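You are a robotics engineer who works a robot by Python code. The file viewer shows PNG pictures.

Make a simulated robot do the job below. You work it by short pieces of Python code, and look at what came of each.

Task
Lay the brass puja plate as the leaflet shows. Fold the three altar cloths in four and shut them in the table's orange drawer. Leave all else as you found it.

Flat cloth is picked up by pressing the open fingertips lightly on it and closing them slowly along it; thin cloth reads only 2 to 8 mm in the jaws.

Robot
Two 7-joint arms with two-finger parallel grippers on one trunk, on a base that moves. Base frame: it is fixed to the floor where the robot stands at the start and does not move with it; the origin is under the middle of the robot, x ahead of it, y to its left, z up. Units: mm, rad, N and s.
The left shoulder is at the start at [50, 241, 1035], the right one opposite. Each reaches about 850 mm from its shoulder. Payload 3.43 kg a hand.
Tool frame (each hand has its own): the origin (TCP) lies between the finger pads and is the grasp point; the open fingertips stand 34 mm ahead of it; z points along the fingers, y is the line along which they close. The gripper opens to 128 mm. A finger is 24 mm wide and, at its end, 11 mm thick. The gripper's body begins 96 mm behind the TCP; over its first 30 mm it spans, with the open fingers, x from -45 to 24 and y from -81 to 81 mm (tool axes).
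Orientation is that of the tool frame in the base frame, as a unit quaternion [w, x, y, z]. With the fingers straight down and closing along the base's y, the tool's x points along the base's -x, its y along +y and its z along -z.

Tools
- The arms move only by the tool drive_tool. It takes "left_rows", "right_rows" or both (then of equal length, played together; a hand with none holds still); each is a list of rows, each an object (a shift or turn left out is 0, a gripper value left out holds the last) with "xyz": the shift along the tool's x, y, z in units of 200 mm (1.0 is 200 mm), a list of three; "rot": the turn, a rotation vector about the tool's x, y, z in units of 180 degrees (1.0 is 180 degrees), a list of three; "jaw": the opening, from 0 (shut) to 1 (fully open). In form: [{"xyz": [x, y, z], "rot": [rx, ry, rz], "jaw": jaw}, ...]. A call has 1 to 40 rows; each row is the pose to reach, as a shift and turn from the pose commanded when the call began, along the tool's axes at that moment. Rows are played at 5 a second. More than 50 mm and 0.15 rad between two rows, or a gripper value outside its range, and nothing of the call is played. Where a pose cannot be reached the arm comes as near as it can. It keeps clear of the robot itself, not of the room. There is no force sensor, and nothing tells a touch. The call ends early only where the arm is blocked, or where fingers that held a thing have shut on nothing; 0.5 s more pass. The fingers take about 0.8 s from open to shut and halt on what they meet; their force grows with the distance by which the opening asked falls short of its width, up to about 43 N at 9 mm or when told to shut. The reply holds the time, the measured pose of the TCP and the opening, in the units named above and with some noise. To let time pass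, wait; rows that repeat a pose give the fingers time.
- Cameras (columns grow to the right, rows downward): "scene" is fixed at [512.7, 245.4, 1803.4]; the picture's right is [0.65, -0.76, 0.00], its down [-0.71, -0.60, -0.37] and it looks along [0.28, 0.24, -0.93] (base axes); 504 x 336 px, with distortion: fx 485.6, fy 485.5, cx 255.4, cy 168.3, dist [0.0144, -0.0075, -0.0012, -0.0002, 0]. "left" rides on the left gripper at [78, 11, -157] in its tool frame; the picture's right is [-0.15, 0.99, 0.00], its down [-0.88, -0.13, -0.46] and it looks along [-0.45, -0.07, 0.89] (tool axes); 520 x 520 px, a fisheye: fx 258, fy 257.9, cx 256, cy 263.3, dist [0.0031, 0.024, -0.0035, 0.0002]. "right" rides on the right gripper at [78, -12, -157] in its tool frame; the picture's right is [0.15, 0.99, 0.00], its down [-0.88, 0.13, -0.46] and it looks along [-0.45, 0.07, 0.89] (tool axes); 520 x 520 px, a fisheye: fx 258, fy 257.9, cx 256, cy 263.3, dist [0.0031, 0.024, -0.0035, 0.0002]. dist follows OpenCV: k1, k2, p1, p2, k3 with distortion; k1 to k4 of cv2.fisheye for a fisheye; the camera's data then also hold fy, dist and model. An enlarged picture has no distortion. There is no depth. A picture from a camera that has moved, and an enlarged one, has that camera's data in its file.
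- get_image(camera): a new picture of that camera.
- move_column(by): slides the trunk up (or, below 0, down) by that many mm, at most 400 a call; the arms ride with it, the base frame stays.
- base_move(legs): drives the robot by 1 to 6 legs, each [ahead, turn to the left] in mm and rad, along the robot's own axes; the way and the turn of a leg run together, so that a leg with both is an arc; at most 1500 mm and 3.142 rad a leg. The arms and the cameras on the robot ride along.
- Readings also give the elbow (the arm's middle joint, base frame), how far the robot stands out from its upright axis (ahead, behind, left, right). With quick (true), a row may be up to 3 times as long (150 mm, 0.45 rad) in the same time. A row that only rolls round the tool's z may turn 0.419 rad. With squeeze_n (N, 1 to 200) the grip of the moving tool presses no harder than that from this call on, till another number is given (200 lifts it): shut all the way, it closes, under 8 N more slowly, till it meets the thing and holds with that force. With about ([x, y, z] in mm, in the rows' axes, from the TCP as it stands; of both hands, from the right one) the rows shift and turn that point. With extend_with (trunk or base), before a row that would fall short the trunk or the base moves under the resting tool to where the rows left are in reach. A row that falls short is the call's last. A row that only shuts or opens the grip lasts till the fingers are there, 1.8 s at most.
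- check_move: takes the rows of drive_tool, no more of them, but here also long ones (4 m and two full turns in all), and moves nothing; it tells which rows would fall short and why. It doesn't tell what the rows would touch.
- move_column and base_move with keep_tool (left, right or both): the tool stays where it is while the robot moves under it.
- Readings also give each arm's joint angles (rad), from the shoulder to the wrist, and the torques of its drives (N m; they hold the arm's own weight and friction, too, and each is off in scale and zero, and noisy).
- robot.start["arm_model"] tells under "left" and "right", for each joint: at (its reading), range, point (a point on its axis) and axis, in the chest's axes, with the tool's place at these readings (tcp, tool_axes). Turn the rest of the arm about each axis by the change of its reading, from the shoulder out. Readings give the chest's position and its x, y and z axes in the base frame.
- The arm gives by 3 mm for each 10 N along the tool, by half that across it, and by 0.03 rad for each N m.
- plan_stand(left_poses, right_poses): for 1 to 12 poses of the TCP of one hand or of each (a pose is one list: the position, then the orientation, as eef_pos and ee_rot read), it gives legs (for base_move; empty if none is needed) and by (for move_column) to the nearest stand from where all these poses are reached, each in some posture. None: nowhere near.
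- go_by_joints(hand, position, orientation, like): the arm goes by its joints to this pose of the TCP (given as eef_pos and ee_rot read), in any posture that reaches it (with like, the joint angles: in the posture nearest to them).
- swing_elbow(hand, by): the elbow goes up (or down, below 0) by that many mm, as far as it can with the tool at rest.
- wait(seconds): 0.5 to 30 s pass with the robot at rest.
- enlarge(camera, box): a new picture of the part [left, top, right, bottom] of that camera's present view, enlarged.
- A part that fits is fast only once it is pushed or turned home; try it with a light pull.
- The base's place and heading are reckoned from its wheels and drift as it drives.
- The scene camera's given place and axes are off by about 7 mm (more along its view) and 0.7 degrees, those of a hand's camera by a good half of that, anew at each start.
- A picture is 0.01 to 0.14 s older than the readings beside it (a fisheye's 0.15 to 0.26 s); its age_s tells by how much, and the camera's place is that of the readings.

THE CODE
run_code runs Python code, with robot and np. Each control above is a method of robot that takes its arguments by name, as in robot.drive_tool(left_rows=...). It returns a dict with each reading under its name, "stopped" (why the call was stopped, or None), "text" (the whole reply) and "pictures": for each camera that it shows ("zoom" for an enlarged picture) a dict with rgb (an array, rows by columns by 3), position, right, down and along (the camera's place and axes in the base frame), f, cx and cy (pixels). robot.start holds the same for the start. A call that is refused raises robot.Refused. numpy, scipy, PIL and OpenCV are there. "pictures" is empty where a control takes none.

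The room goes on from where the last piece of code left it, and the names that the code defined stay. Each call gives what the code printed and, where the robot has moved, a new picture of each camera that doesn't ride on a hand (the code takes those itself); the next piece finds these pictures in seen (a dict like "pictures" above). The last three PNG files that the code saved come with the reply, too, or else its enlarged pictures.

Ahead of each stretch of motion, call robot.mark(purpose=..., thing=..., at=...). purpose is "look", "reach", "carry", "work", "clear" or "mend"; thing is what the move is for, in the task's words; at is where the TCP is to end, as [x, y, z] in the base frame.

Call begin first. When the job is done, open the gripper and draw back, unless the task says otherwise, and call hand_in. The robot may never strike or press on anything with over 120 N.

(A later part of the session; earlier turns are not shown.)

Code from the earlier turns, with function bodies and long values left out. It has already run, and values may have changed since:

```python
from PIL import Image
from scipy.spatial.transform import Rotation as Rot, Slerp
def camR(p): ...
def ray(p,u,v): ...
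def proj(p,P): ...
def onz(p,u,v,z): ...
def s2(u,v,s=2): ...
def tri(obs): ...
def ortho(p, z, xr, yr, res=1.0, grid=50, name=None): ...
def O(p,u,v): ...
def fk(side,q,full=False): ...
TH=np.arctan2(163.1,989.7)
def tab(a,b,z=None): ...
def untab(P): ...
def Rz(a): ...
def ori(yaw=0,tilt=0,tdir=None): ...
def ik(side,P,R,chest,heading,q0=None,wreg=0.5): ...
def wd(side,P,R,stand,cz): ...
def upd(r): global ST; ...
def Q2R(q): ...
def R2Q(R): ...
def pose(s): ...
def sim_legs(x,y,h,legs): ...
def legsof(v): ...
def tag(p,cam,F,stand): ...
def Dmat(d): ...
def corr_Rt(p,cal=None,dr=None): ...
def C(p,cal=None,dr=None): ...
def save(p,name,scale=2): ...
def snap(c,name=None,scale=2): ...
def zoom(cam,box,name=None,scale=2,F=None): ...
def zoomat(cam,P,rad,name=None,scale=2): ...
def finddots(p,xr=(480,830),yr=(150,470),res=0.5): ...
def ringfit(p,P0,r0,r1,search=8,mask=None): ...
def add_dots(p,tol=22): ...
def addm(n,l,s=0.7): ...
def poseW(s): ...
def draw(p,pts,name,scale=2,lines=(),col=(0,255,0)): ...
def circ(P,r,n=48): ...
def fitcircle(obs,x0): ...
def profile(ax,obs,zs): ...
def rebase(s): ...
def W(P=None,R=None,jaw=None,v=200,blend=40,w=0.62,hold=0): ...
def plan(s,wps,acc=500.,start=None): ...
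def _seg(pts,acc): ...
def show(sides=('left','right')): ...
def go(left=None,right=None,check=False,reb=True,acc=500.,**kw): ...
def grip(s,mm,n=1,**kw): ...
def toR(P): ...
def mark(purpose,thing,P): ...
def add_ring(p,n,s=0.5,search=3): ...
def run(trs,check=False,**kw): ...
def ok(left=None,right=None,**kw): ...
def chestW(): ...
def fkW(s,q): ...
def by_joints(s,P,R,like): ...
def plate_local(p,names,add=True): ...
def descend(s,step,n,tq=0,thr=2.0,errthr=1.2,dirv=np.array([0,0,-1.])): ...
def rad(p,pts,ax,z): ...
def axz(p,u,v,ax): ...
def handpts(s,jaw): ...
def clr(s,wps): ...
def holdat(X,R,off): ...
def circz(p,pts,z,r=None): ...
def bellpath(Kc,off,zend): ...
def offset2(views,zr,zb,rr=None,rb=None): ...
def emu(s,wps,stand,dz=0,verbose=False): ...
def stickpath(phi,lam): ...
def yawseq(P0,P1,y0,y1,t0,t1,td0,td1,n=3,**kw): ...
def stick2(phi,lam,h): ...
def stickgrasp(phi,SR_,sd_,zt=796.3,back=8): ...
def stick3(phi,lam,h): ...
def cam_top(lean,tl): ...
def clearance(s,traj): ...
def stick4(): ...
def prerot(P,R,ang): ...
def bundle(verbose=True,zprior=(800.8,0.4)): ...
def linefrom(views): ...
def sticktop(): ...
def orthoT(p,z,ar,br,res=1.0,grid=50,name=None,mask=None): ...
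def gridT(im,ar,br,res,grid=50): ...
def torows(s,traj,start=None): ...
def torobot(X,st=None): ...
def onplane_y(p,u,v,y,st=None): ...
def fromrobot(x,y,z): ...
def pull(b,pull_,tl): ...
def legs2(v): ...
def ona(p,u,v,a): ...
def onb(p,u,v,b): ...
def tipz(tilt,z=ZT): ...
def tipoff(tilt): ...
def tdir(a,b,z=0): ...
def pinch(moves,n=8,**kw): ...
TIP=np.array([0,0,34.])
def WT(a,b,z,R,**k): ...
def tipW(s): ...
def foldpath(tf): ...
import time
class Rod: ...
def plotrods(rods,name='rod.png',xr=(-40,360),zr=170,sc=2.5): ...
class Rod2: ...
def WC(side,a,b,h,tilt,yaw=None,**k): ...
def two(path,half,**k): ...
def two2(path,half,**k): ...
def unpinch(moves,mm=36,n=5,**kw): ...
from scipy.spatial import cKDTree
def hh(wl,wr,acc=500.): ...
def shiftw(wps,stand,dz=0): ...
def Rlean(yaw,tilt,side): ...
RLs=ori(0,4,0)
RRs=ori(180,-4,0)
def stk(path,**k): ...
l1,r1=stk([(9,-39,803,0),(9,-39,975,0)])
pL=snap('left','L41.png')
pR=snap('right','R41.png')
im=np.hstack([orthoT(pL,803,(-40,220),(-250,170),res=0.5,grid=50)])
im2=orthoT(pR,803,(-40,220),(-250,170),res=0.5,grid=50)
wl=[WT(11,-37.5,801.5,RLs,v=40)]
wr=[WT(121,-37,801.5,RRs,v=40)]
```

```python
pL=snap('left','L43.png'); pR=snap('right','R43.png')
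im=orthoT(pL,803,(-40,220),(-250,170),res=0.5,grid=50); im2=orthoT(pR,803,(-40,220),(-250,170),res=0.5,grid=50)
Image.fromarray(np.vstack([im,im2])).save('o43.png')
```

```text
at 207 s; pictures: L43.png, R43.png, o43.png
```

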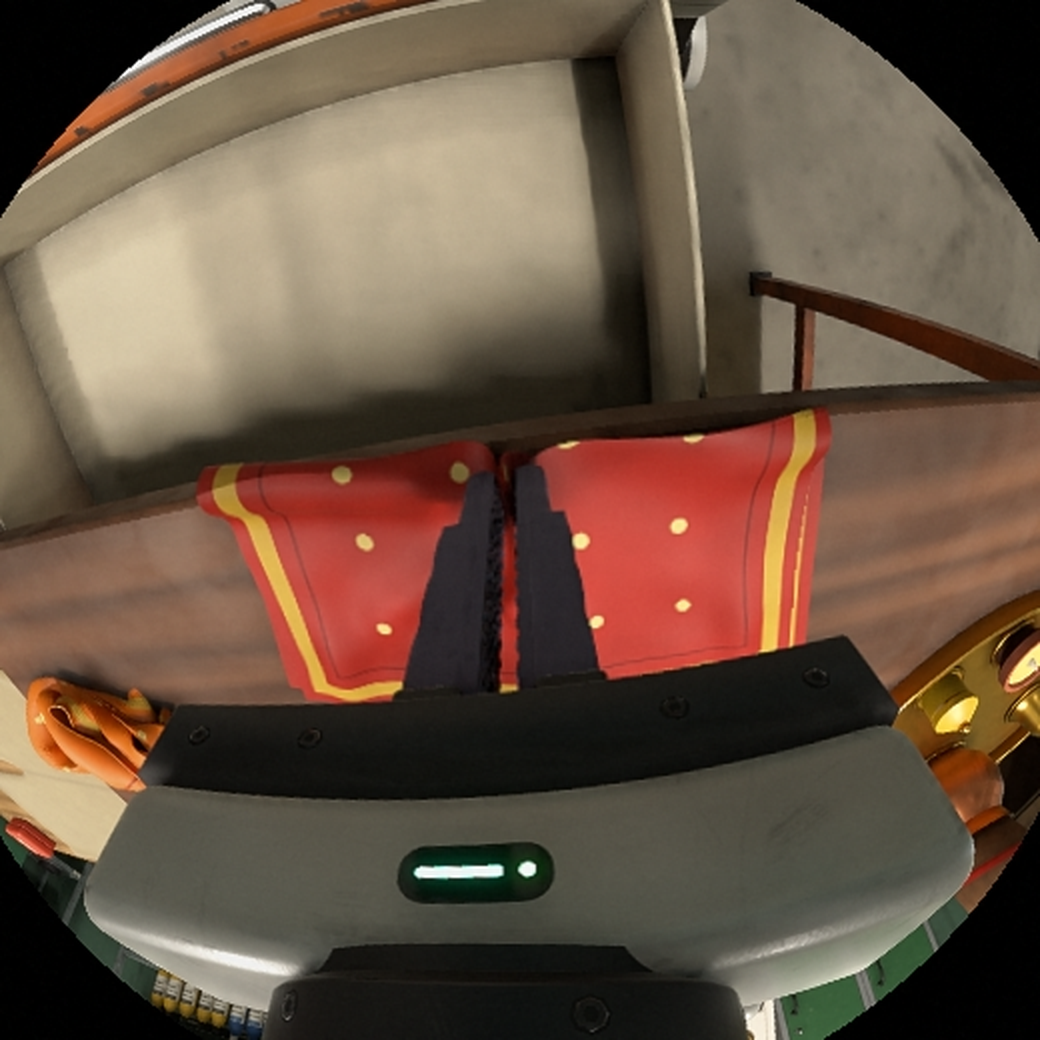

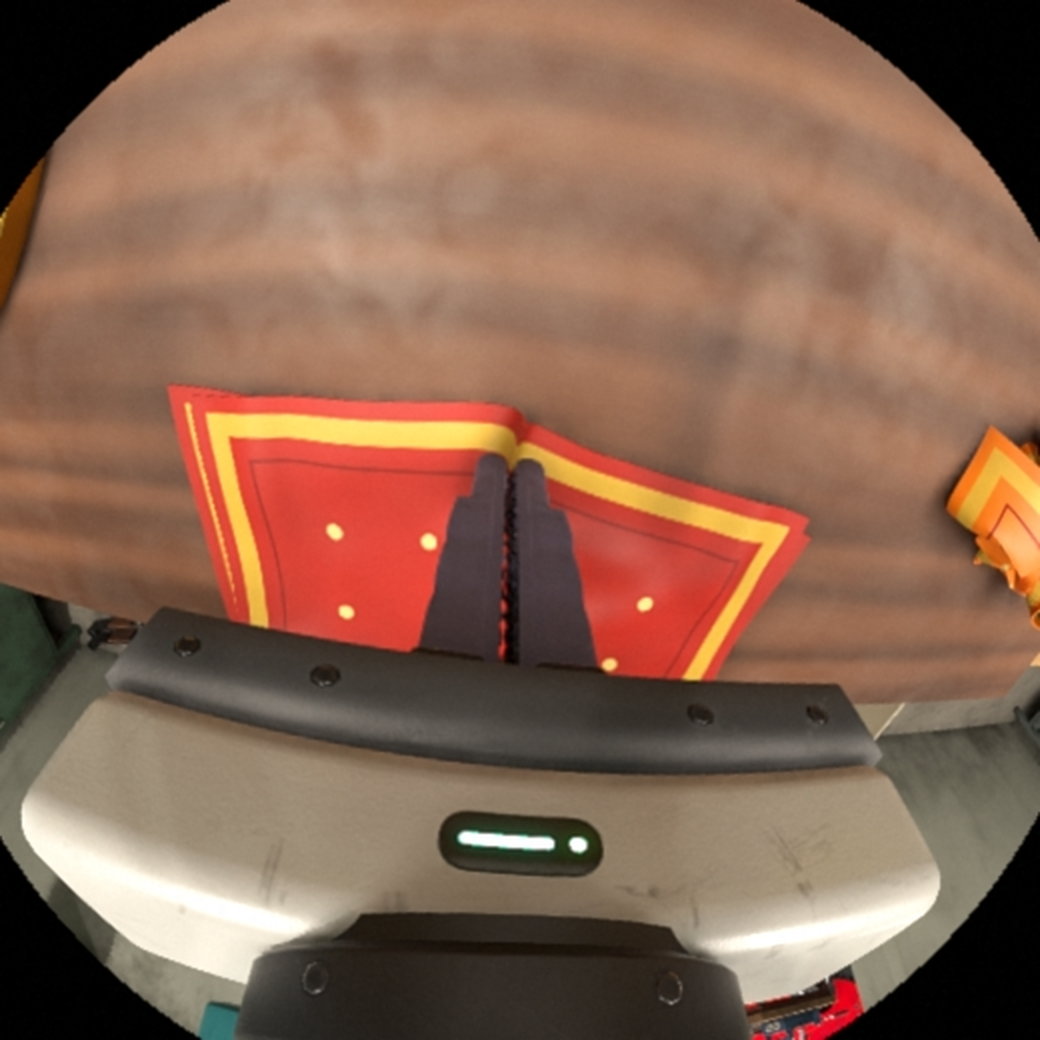

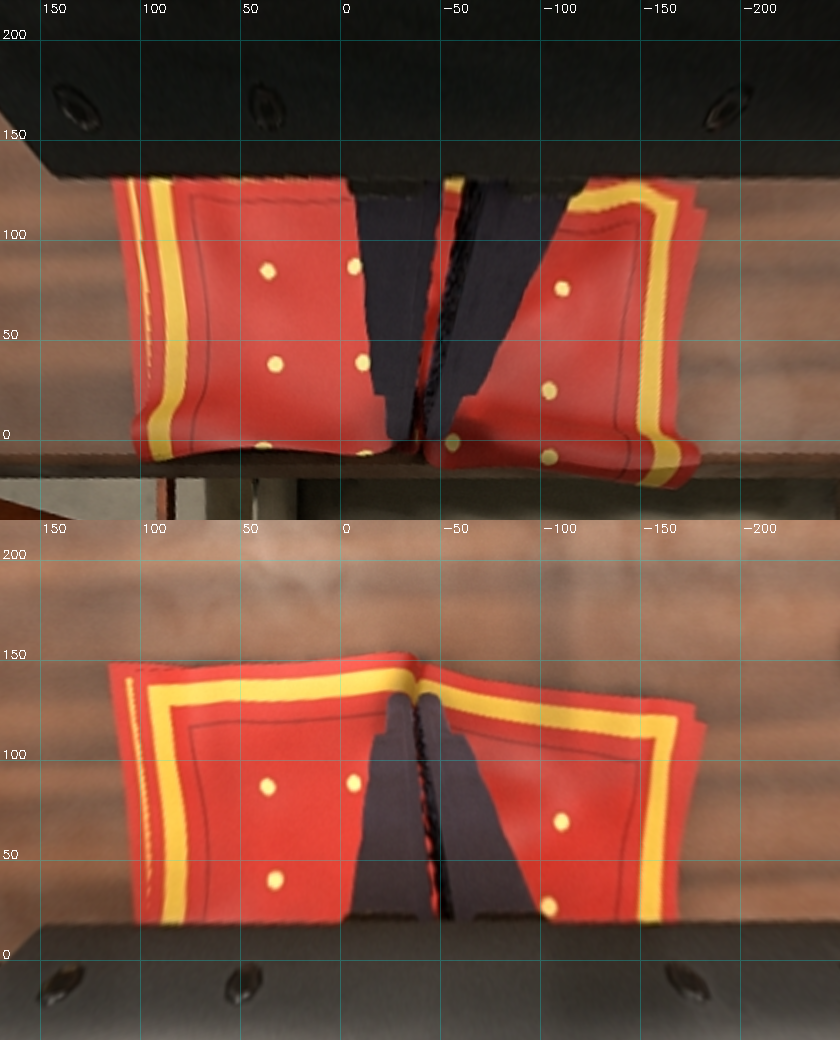

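```python
wl=[WT(13,-37.5,842,RLs,v=50)]; wr=[WT(122.5,-37,842,RRs,v=50)]
mark('work','red altar cloth',wl[-1]['P'])
go(left=wl,right=wr,reb=False)
pL=snap('left','L44.png'); pR=snap('right','R44.png')
im=orthoT(pL,803,(-40,220),(-250,170),res=0.5,grid=50); im2=orthoT(pR,803,(-40,220),(-250,170),res=0.5,grid=50)
Image.fromarray(np.vstack([im,im2])).save('o44.png')
```

```text
t 208.2 5 rows
left tab [ 10.2 -37.1 875.4] err [ 0.5 -0.3  0.5] rot err 0.0046 open 3.4 q [1.3, 0.11, -1.65, 1.72, 1.22, -1.51, 1.63] elb [1.000e+00 2.590e+02 1.136e+03]
right tab [124.3 -37.4 875.8] err [0.5 0.5 0.1] rot err 0.0035 open 2.4 q [1.31, 0.25, -1.53, 1.34, -1.75, 1.52, 1.08] elb [ -10. -297. 1141.]
at 208 s; pictures: scene, L44.png, R44.png, o44.png
```

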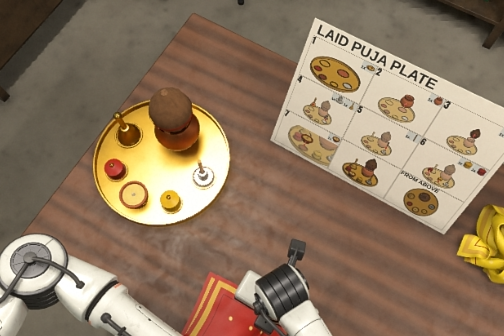

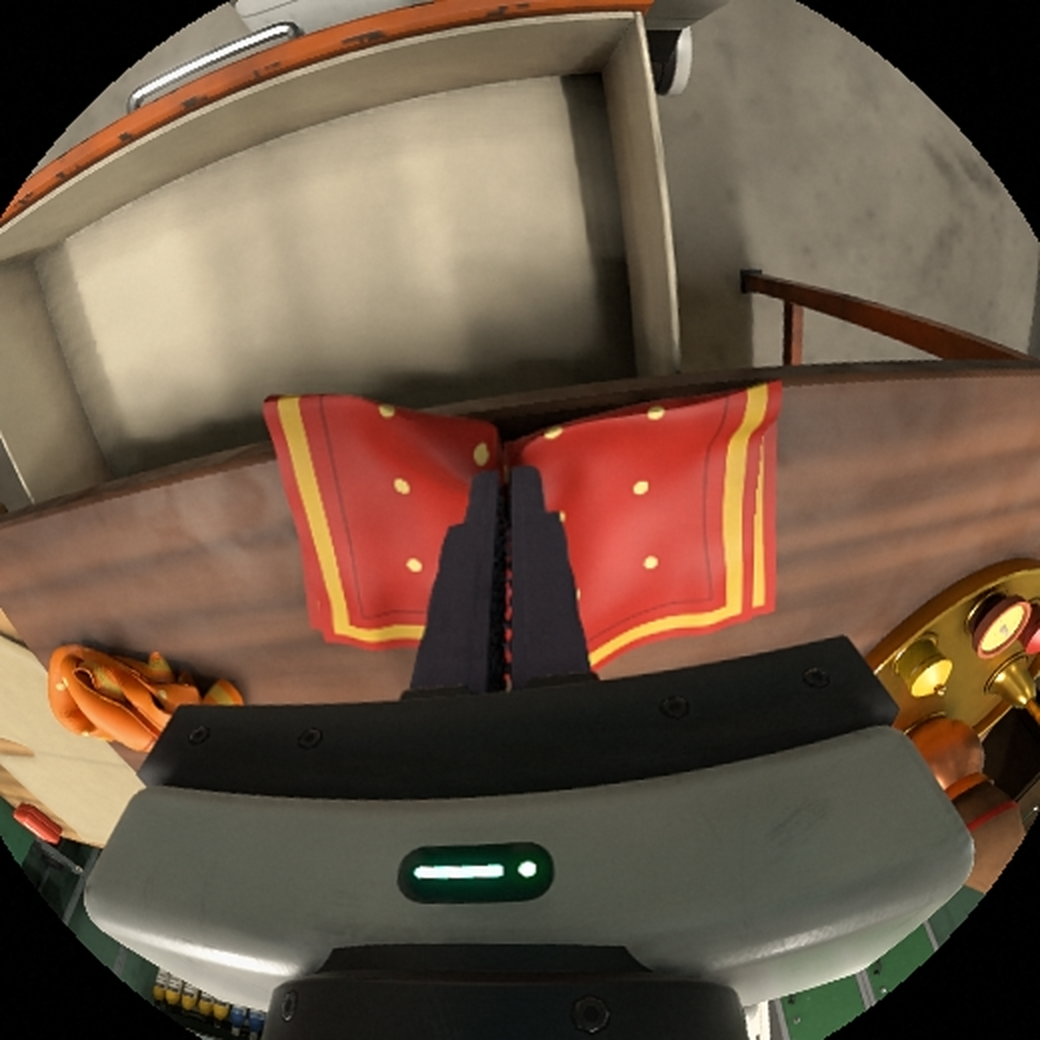

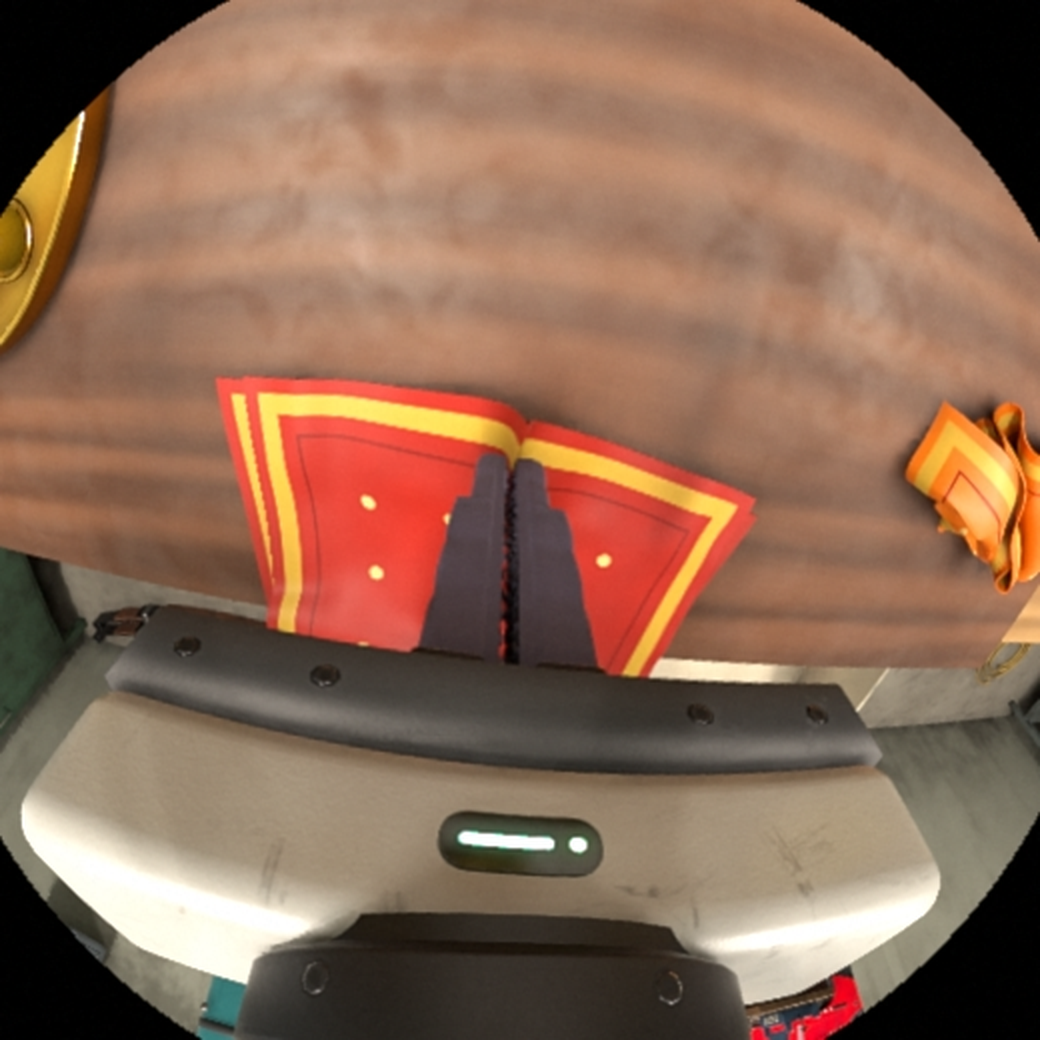

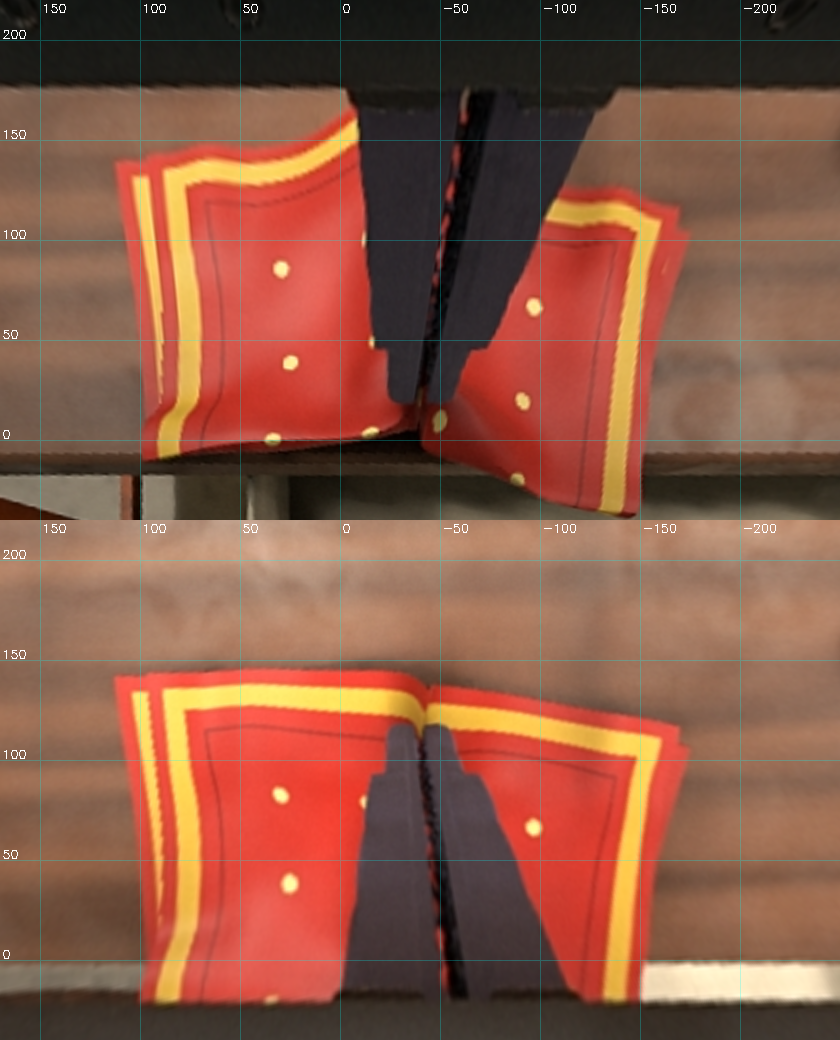

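```python
wl=[WT(23,-37.5,915,RLs,v=60)]; wr=[WT(132.5,-39,915,RRs,v=60)]
mark('work','red altar cloth',wl[-1]['P'])
go(left=wl,right=wr,acc=200)
pL=snap('left','L45.png'); pR=snap('right','R45.png'); zs=zoom('scene',[150,230,310,336],'zs45.png')
```

```text
t 210.1 7 rows
left tab [ 21.2 -37.  948.8] err [-0.5 -0.6  0.1] rot err 0.0073 open 3.4 q [1.43, 0.12, -1.53, 1.74, 1.37, -1.61, 1.61] elb [   9.  261. 1174.]
right tab [135.6 -38.8 949.3] err [-0.7 -0.3 -0.4] rot err 0.0035 open 2.4 q [1.43, 0.26, -1.46, 1.35, -1.66, 1.64, 1.08] elb [  -3. -297. 1176.]
at 210 s; pictures: scene, L45.png, R45.png, zs45.png
```

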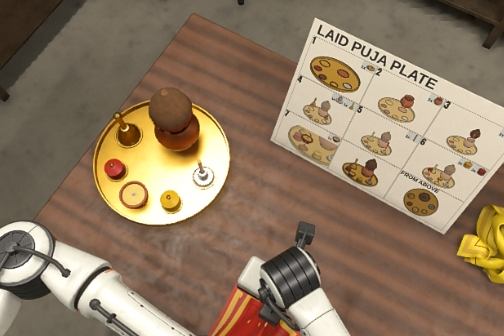

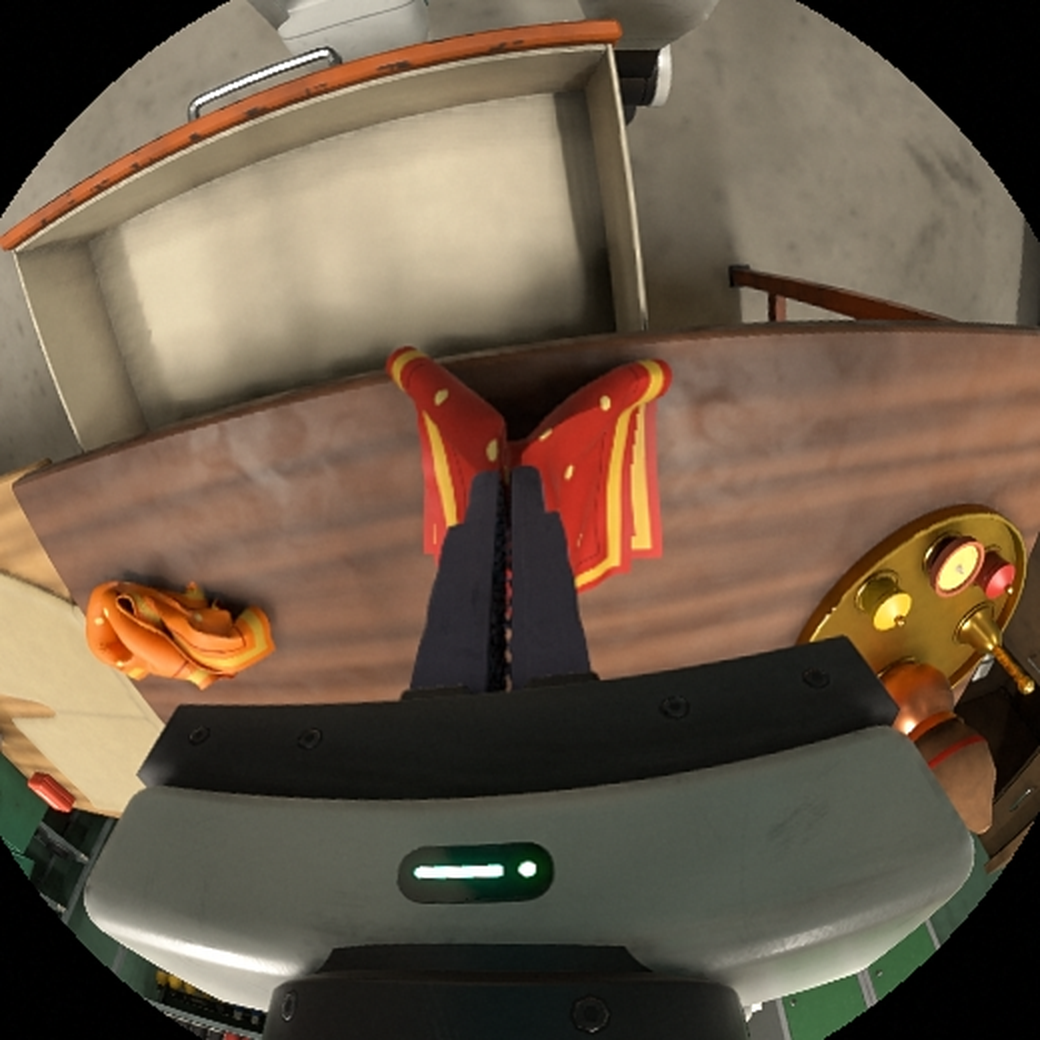

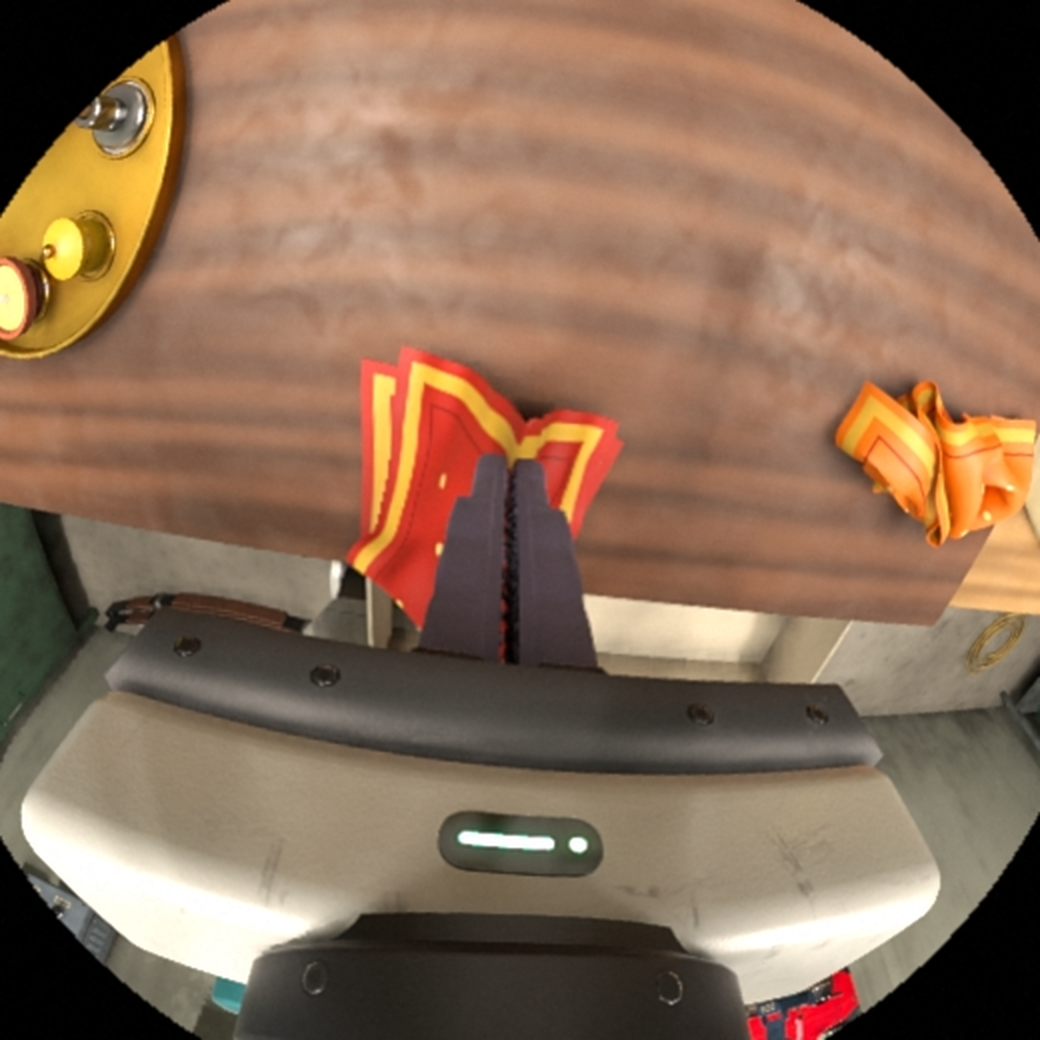

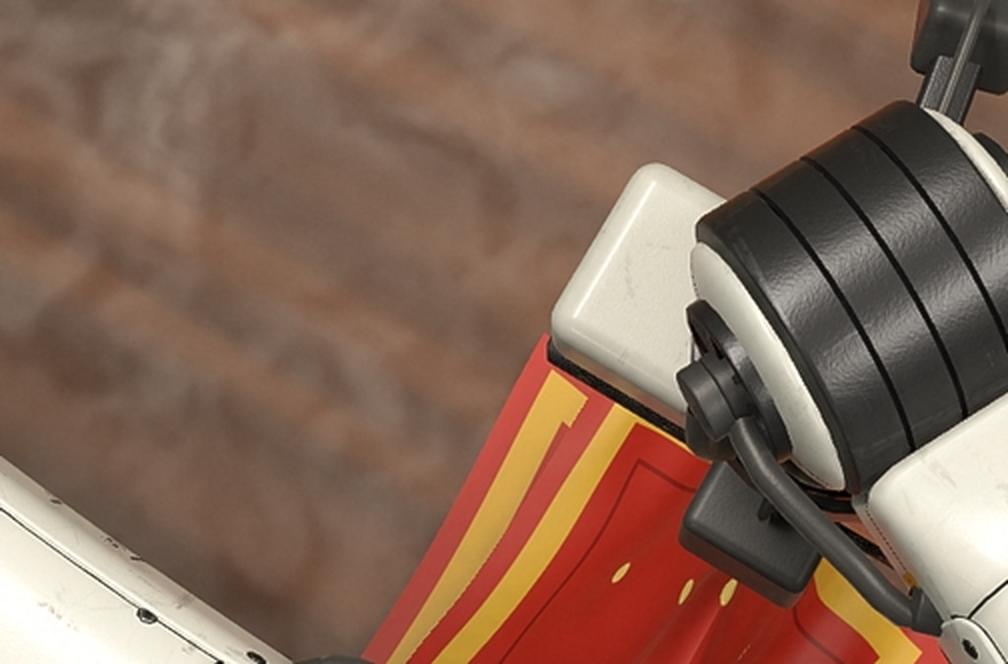

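```python
wl=[WT(20,-45,968,RLs,v=60)]; wr=[WT(129.5,-46,966,RRs,v=60)]
mark('carry','red altar cloth',wl[-1]['P'])
go(left=wl,right=wr,acc=200)
time.sleep(1.0)
pL=snap('left','L46.png'); pR=snap('right','R46.png'); zl=zoomat('left',tab(30,-45,860),120,'zl46.png')
```

```text
t 211.7 5 rows
left tab [  17.7  -45.9 1002. ] err [-0.3  0.9 -0.1] rot err 0.0056 open 3.4 q [1.51, 0.08, -1.45, 1.72, 1.46, -1.71, 1.63] elb [  12.  248. 1200.]
right tab [131.7 -46.  999.4] err [0.1 0.  0.5] rot err 0.0073 open 2.4 q [1.5, 0.28, -1.41, 1.38, -1.6, 1.73, 1.1] elb [  -2. -303. 1200.]
at 213 s; pictures: scene, L46.png, R46.png, zl46.png
```

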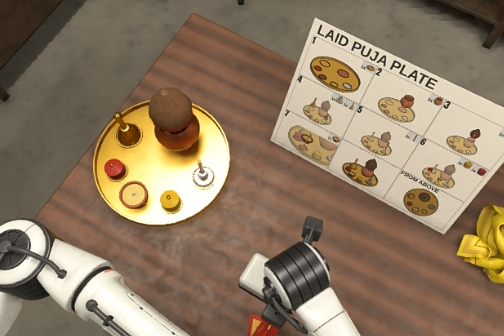

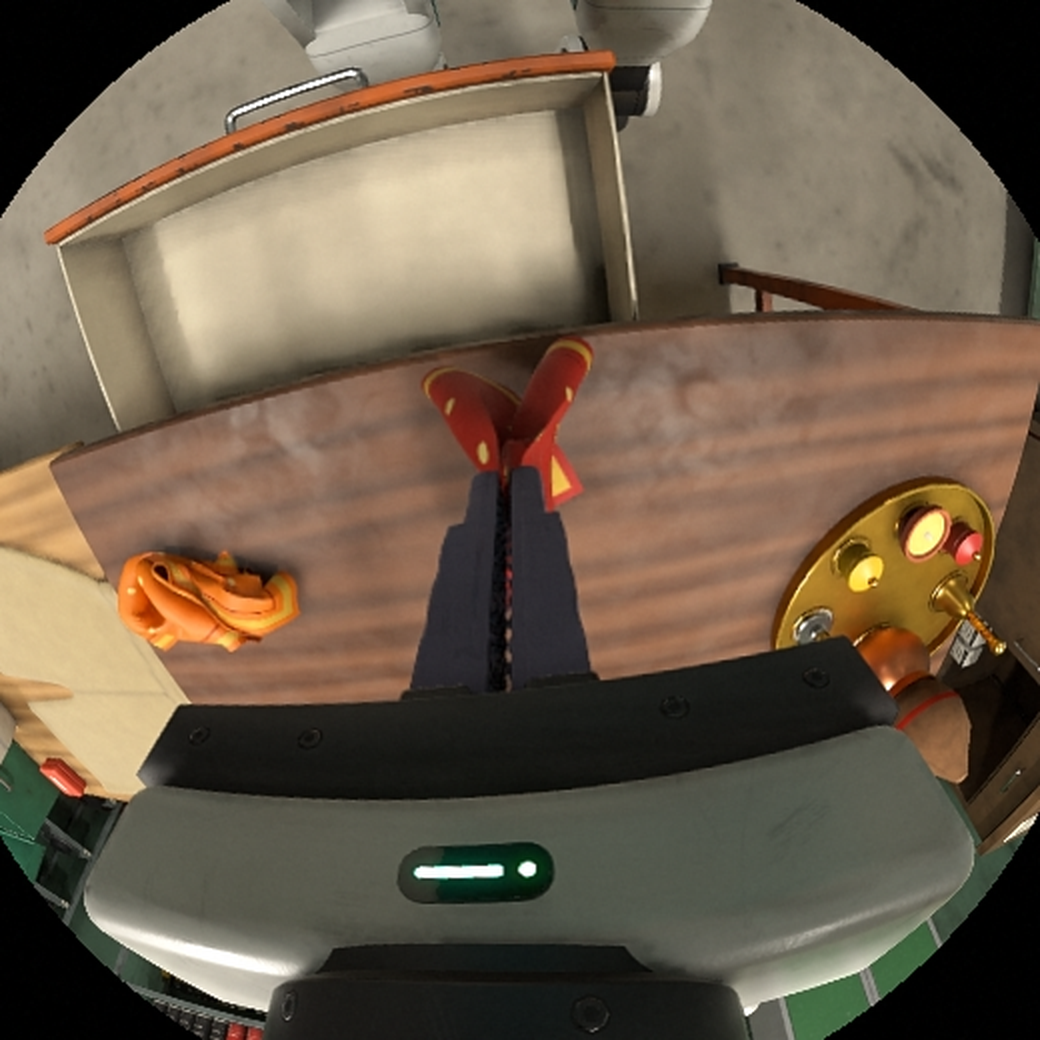

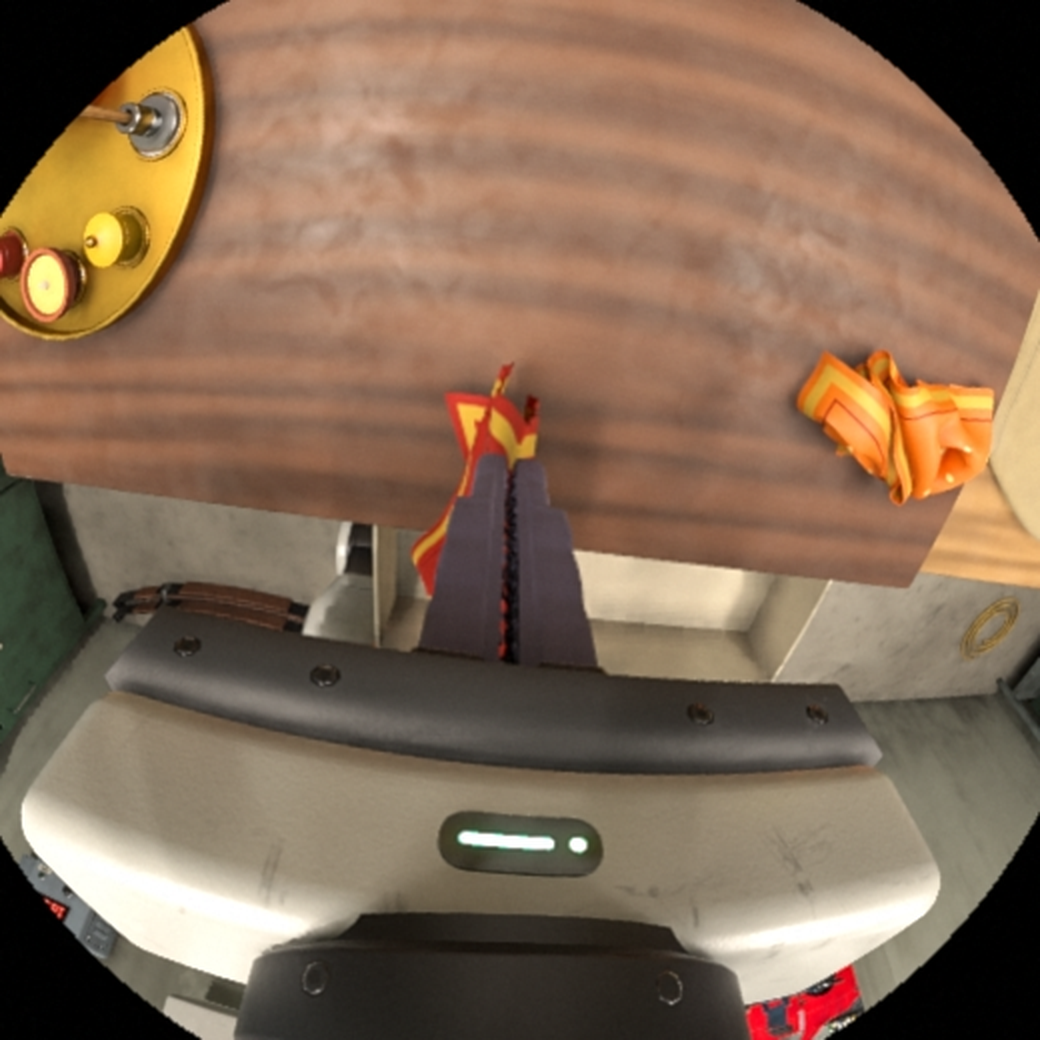

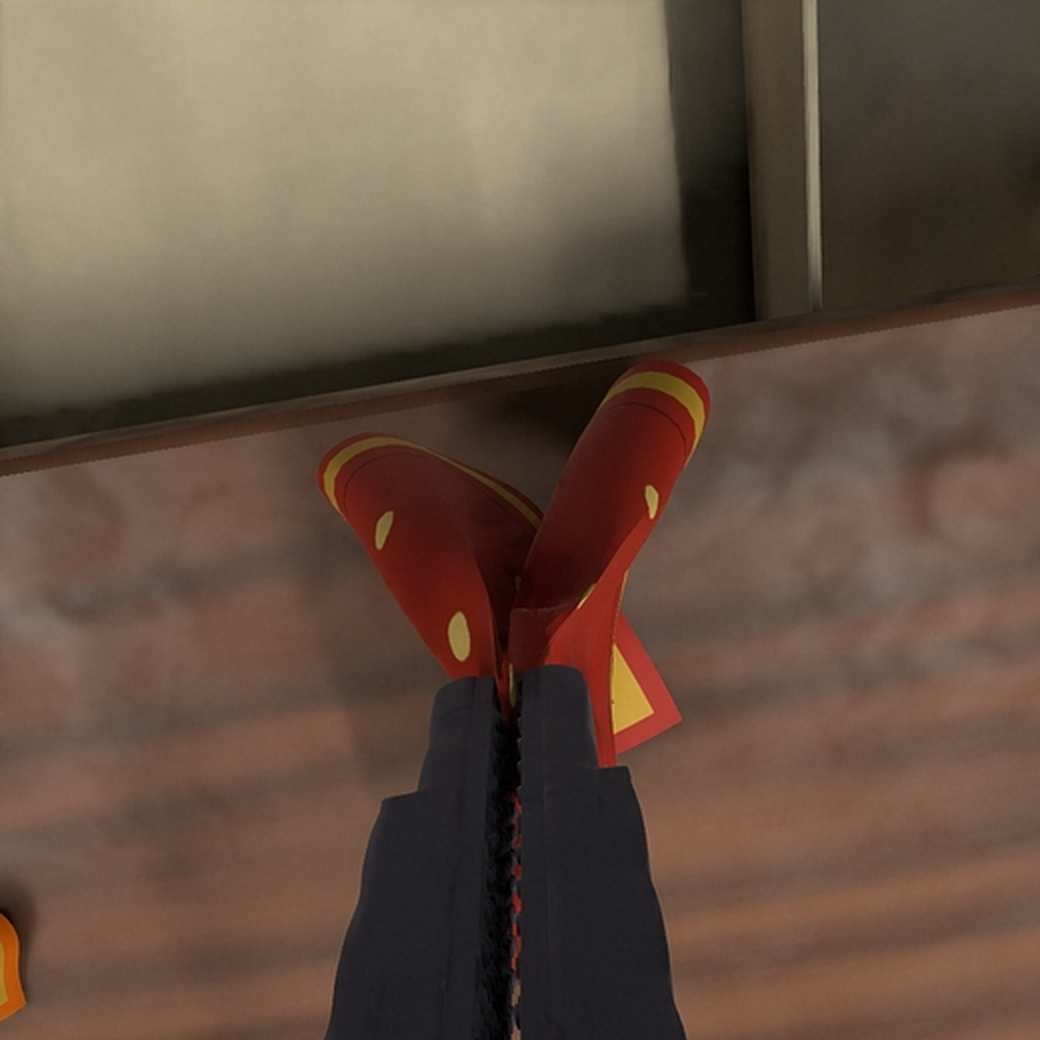

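```python
cL=C(pL); cR=C(pR)
for nm,a,b in (('inner left',(581,490),(446,393)),('tube left',(592,352),(412,553))):
    X,e=tri([O(cL,*a),O(cR,*b)]); print(nm,untab(X).round(),e)
zr=zoomat('right',tab(120,-40,850),90,'zr47.png')
for z in (801,815,830): print(z,untab(onz(cL,*s2(425,380),z)).round(),untab(onz(cL,*s2(578,338),z)).round(),untab(onz(cR,*s2(513,363),z)).round(),untab(onz(cR,*s2(534,395),z)).round())
```

```text
inner left [112.  -1. 800.] [0.7, 0.7]
tube left [ -3.  11. 836.] [0.0, 0.0]
801 [   7. -101.  801.] [ -6.   8. 801.] [140. -45. 801.] [119. -63. 801.]
815 [  4. -99. 815.] [ -9.   6. 815.] [144. -44. 815.] [124. -62. 815.]
830 [  0. -96. 830.] [-12.   4. 830.] [147. -44. 830.] [128. -60. 830.]
at 213 s; pictures: zr47.png
```

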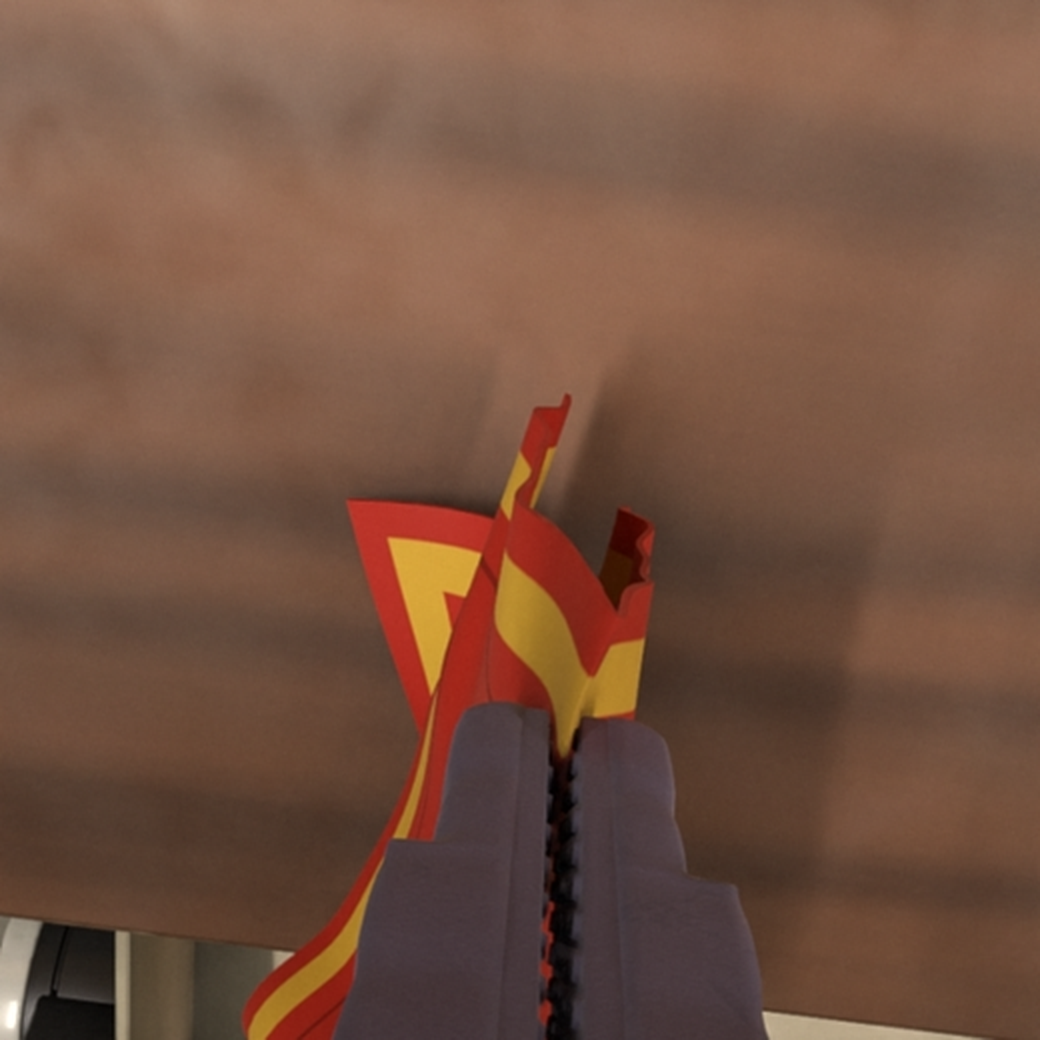

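```python
wl=[WT(24,-33,945,RLs,v=40,blend=8),WT(30,-33,895,RLs,v=50)]; wr=[WT(133.5,-31,943,RRs,v=40,blend=8),WT(139.5,-33,895,RRs,v=50)]
mark('mend','red altar cloth',wl[-1]['P'])
go(left=wl,right=wr,acc=200)
pL=snap('left','L48.png'); pR=snap('right','R48.png')
im=orthoT(pL,801,(-40,220),(-250,170),res=0.5,grid=50); im2=orthoT(pR,801,(-40,220),(-250,170),res=0.5,grid=50)
Image.fromarray(np.vstack([im,im2])).save('o48.png')
```

```text
t 214.9 9 rows
left tab [ 27.7 -33.1 928.7] err [-0.1  0.1  0.2] rot err 0.0082 open 3.4 q [1.4, 0.13, -1.56, 1.72, 1.33, -1.58, 1.6] elb [   8.  265. 1165.]
right tab [141.7 -32.7 929.2] err [ 0.2 -0.3 -0.3] rot err 0.0032 open 2.4 q [1.4, 0.22, -1.48, 1.29, -1.68, 1.61, 1.05] elb [  -2. -287. 1167.]
at 215 s; pictures: scene, L48.png, R48.png, o48.png
```

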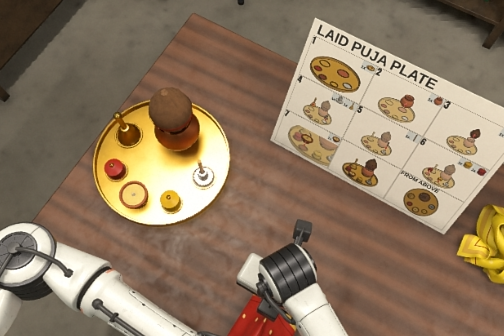

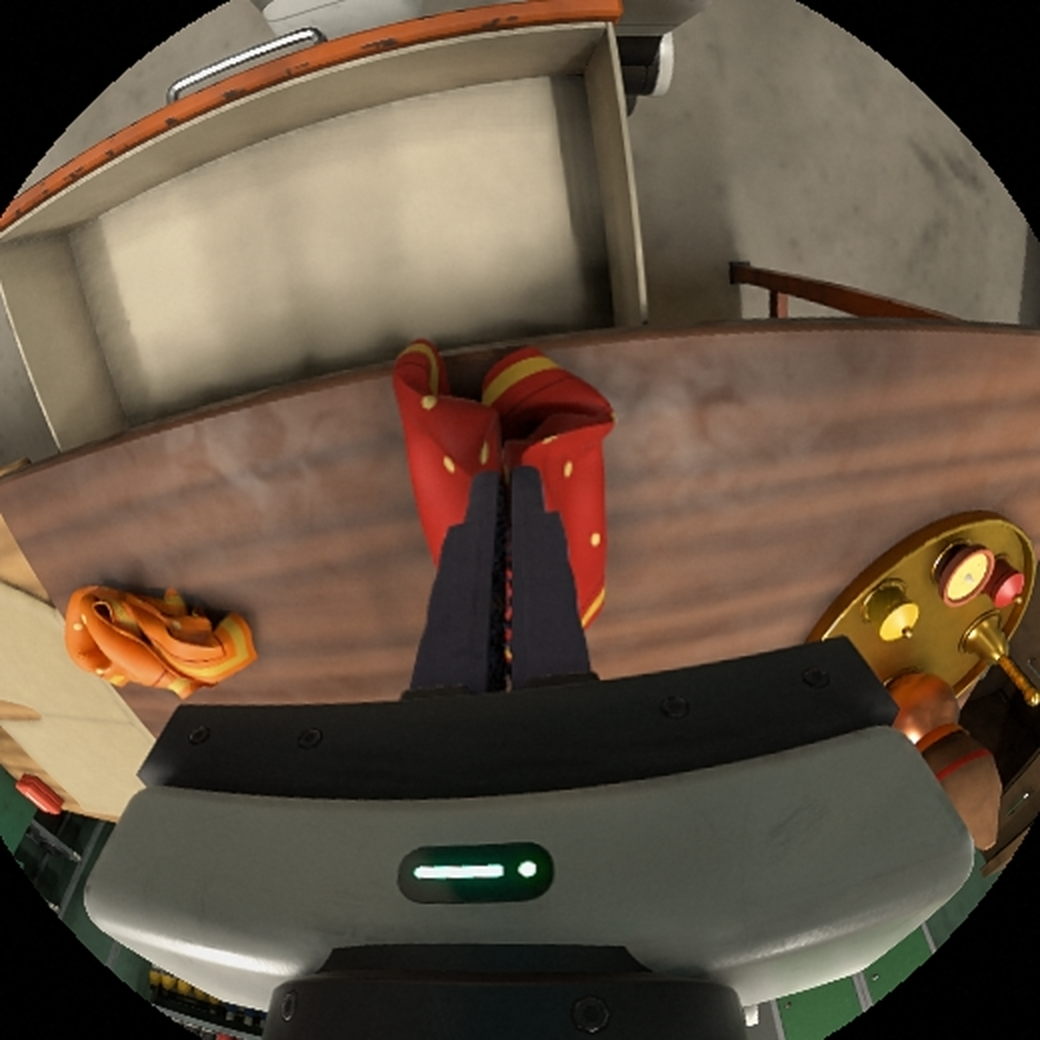

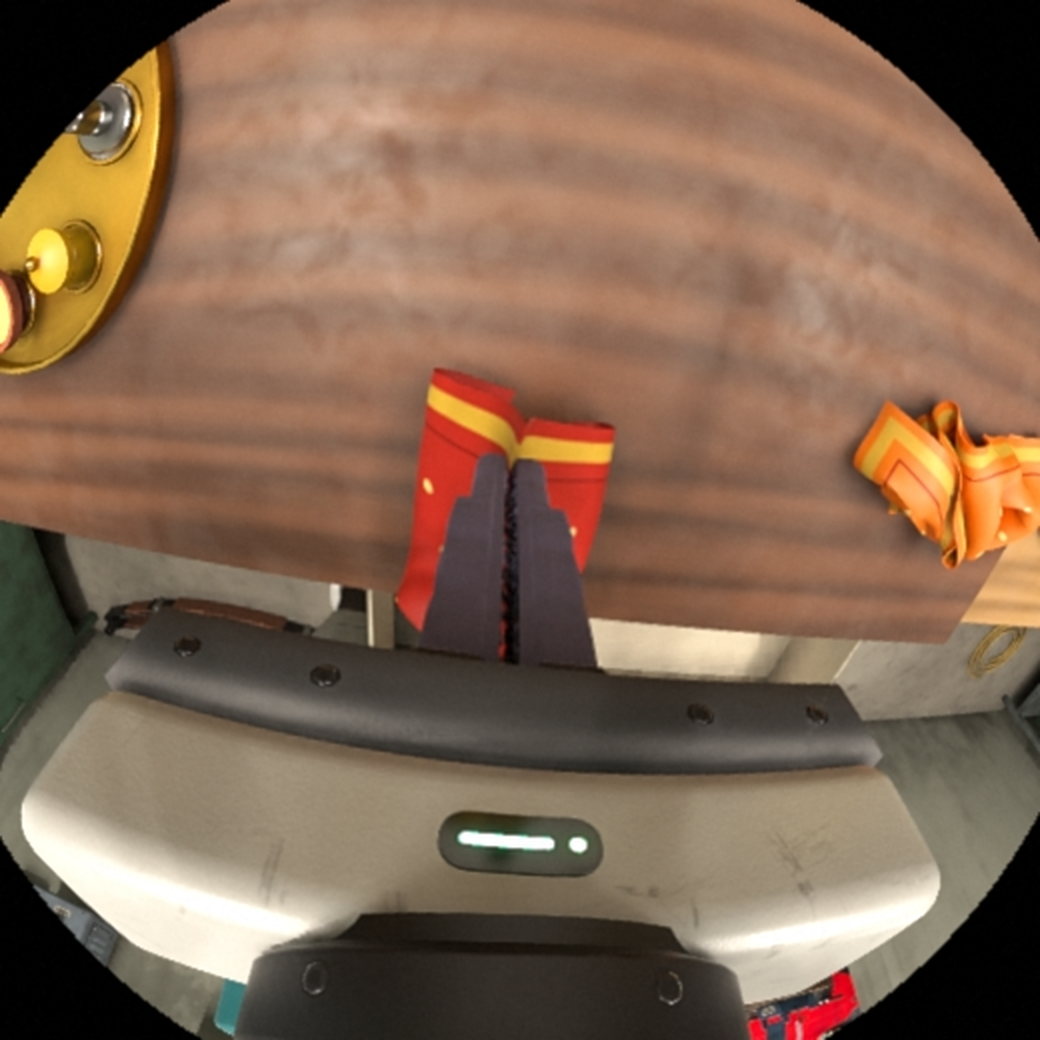

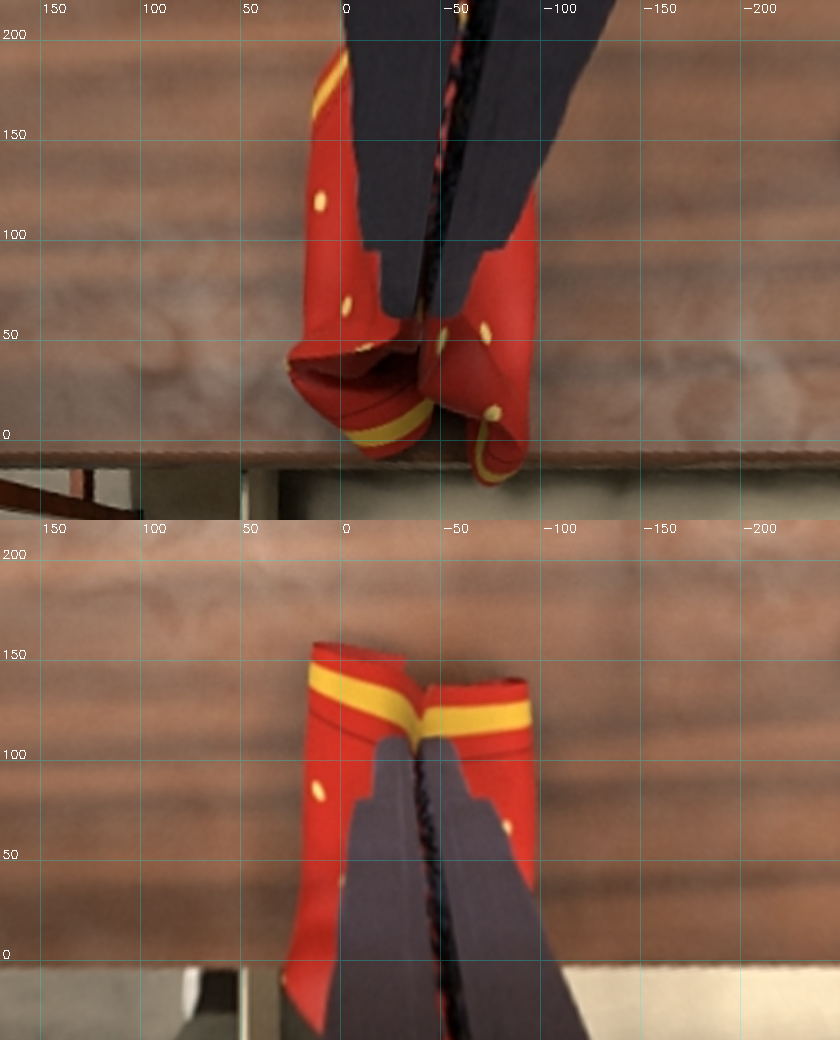

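```python
def pair(a,b,z,th=0,yaw=0,sd=0,L=109.5,**k):
    """left tip at (a,b,z); spine runs to the right hand along +a, dipped by th, turned by yaw; sd: bodies lean left"""
    G=Rz(np.radians(yaw))@Rot.from_rotvec(tdir(0,1)*np.radians(th)).as_matrix()@Rot.from_rotvec(-tdir(1,0)*np.radians(sd)).as_matrix()
    X=tab(a,b,z); Y=X+G@tdir(L,0); Rl=G@ori(0,4,0); Rr=G@ori(180,-4,0)
    return W(holdat(X,Rl,TIP),Rl,**k),W(holdat(Y,Rr,TIP),Rr,**k)
def pairs(lst,**k):
    ws=[pair(*p,**k) for p in lst]; return [w[0] for w in ws],[w[1] for w in ws]
for th,yaw,a in ((20,0,10),(30,0,0),(38,0,-20),(30,-20,0),(38,-25,0),(45,-30,0)):
    wl,wr=pairs([(25,-36,985,0),(a,-36,1025,th,yaw)])
    print(th,yaw,untab(wr[-1]['P']).round()); ok(left=wl,right=wr)
```

```text
20 0 [ 127.  -36. 1019.]
7 rows; every row is in reach
30 0 [114. -36. 998.]
8 rows; every row is in reach
38 0 [ 89. -36. 983.]
9 rows; every row is in reach
30 -20 [107. -75. 998.]
9 rows; every row is in reach
38 -25 [ 99. -82. 983.]
10 rows; every row is in reach
45 -30 [ 89. -88. 970.]
11 rows; left hand would fall short: row 11 (row 11: the arm would meet the robot's body; short by 3.0 mm and 0.087 rad; no clear posture reaches the last pose from here; it does with the base 100.0 mm ahead and 0.0 to the left; it does with the tool turned by [-0.192, -0.489, 0.0] rad about the base axes; with extend_with the robot looks for a place from which the rows are in reach)
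at 215 s; pictures: scene
```

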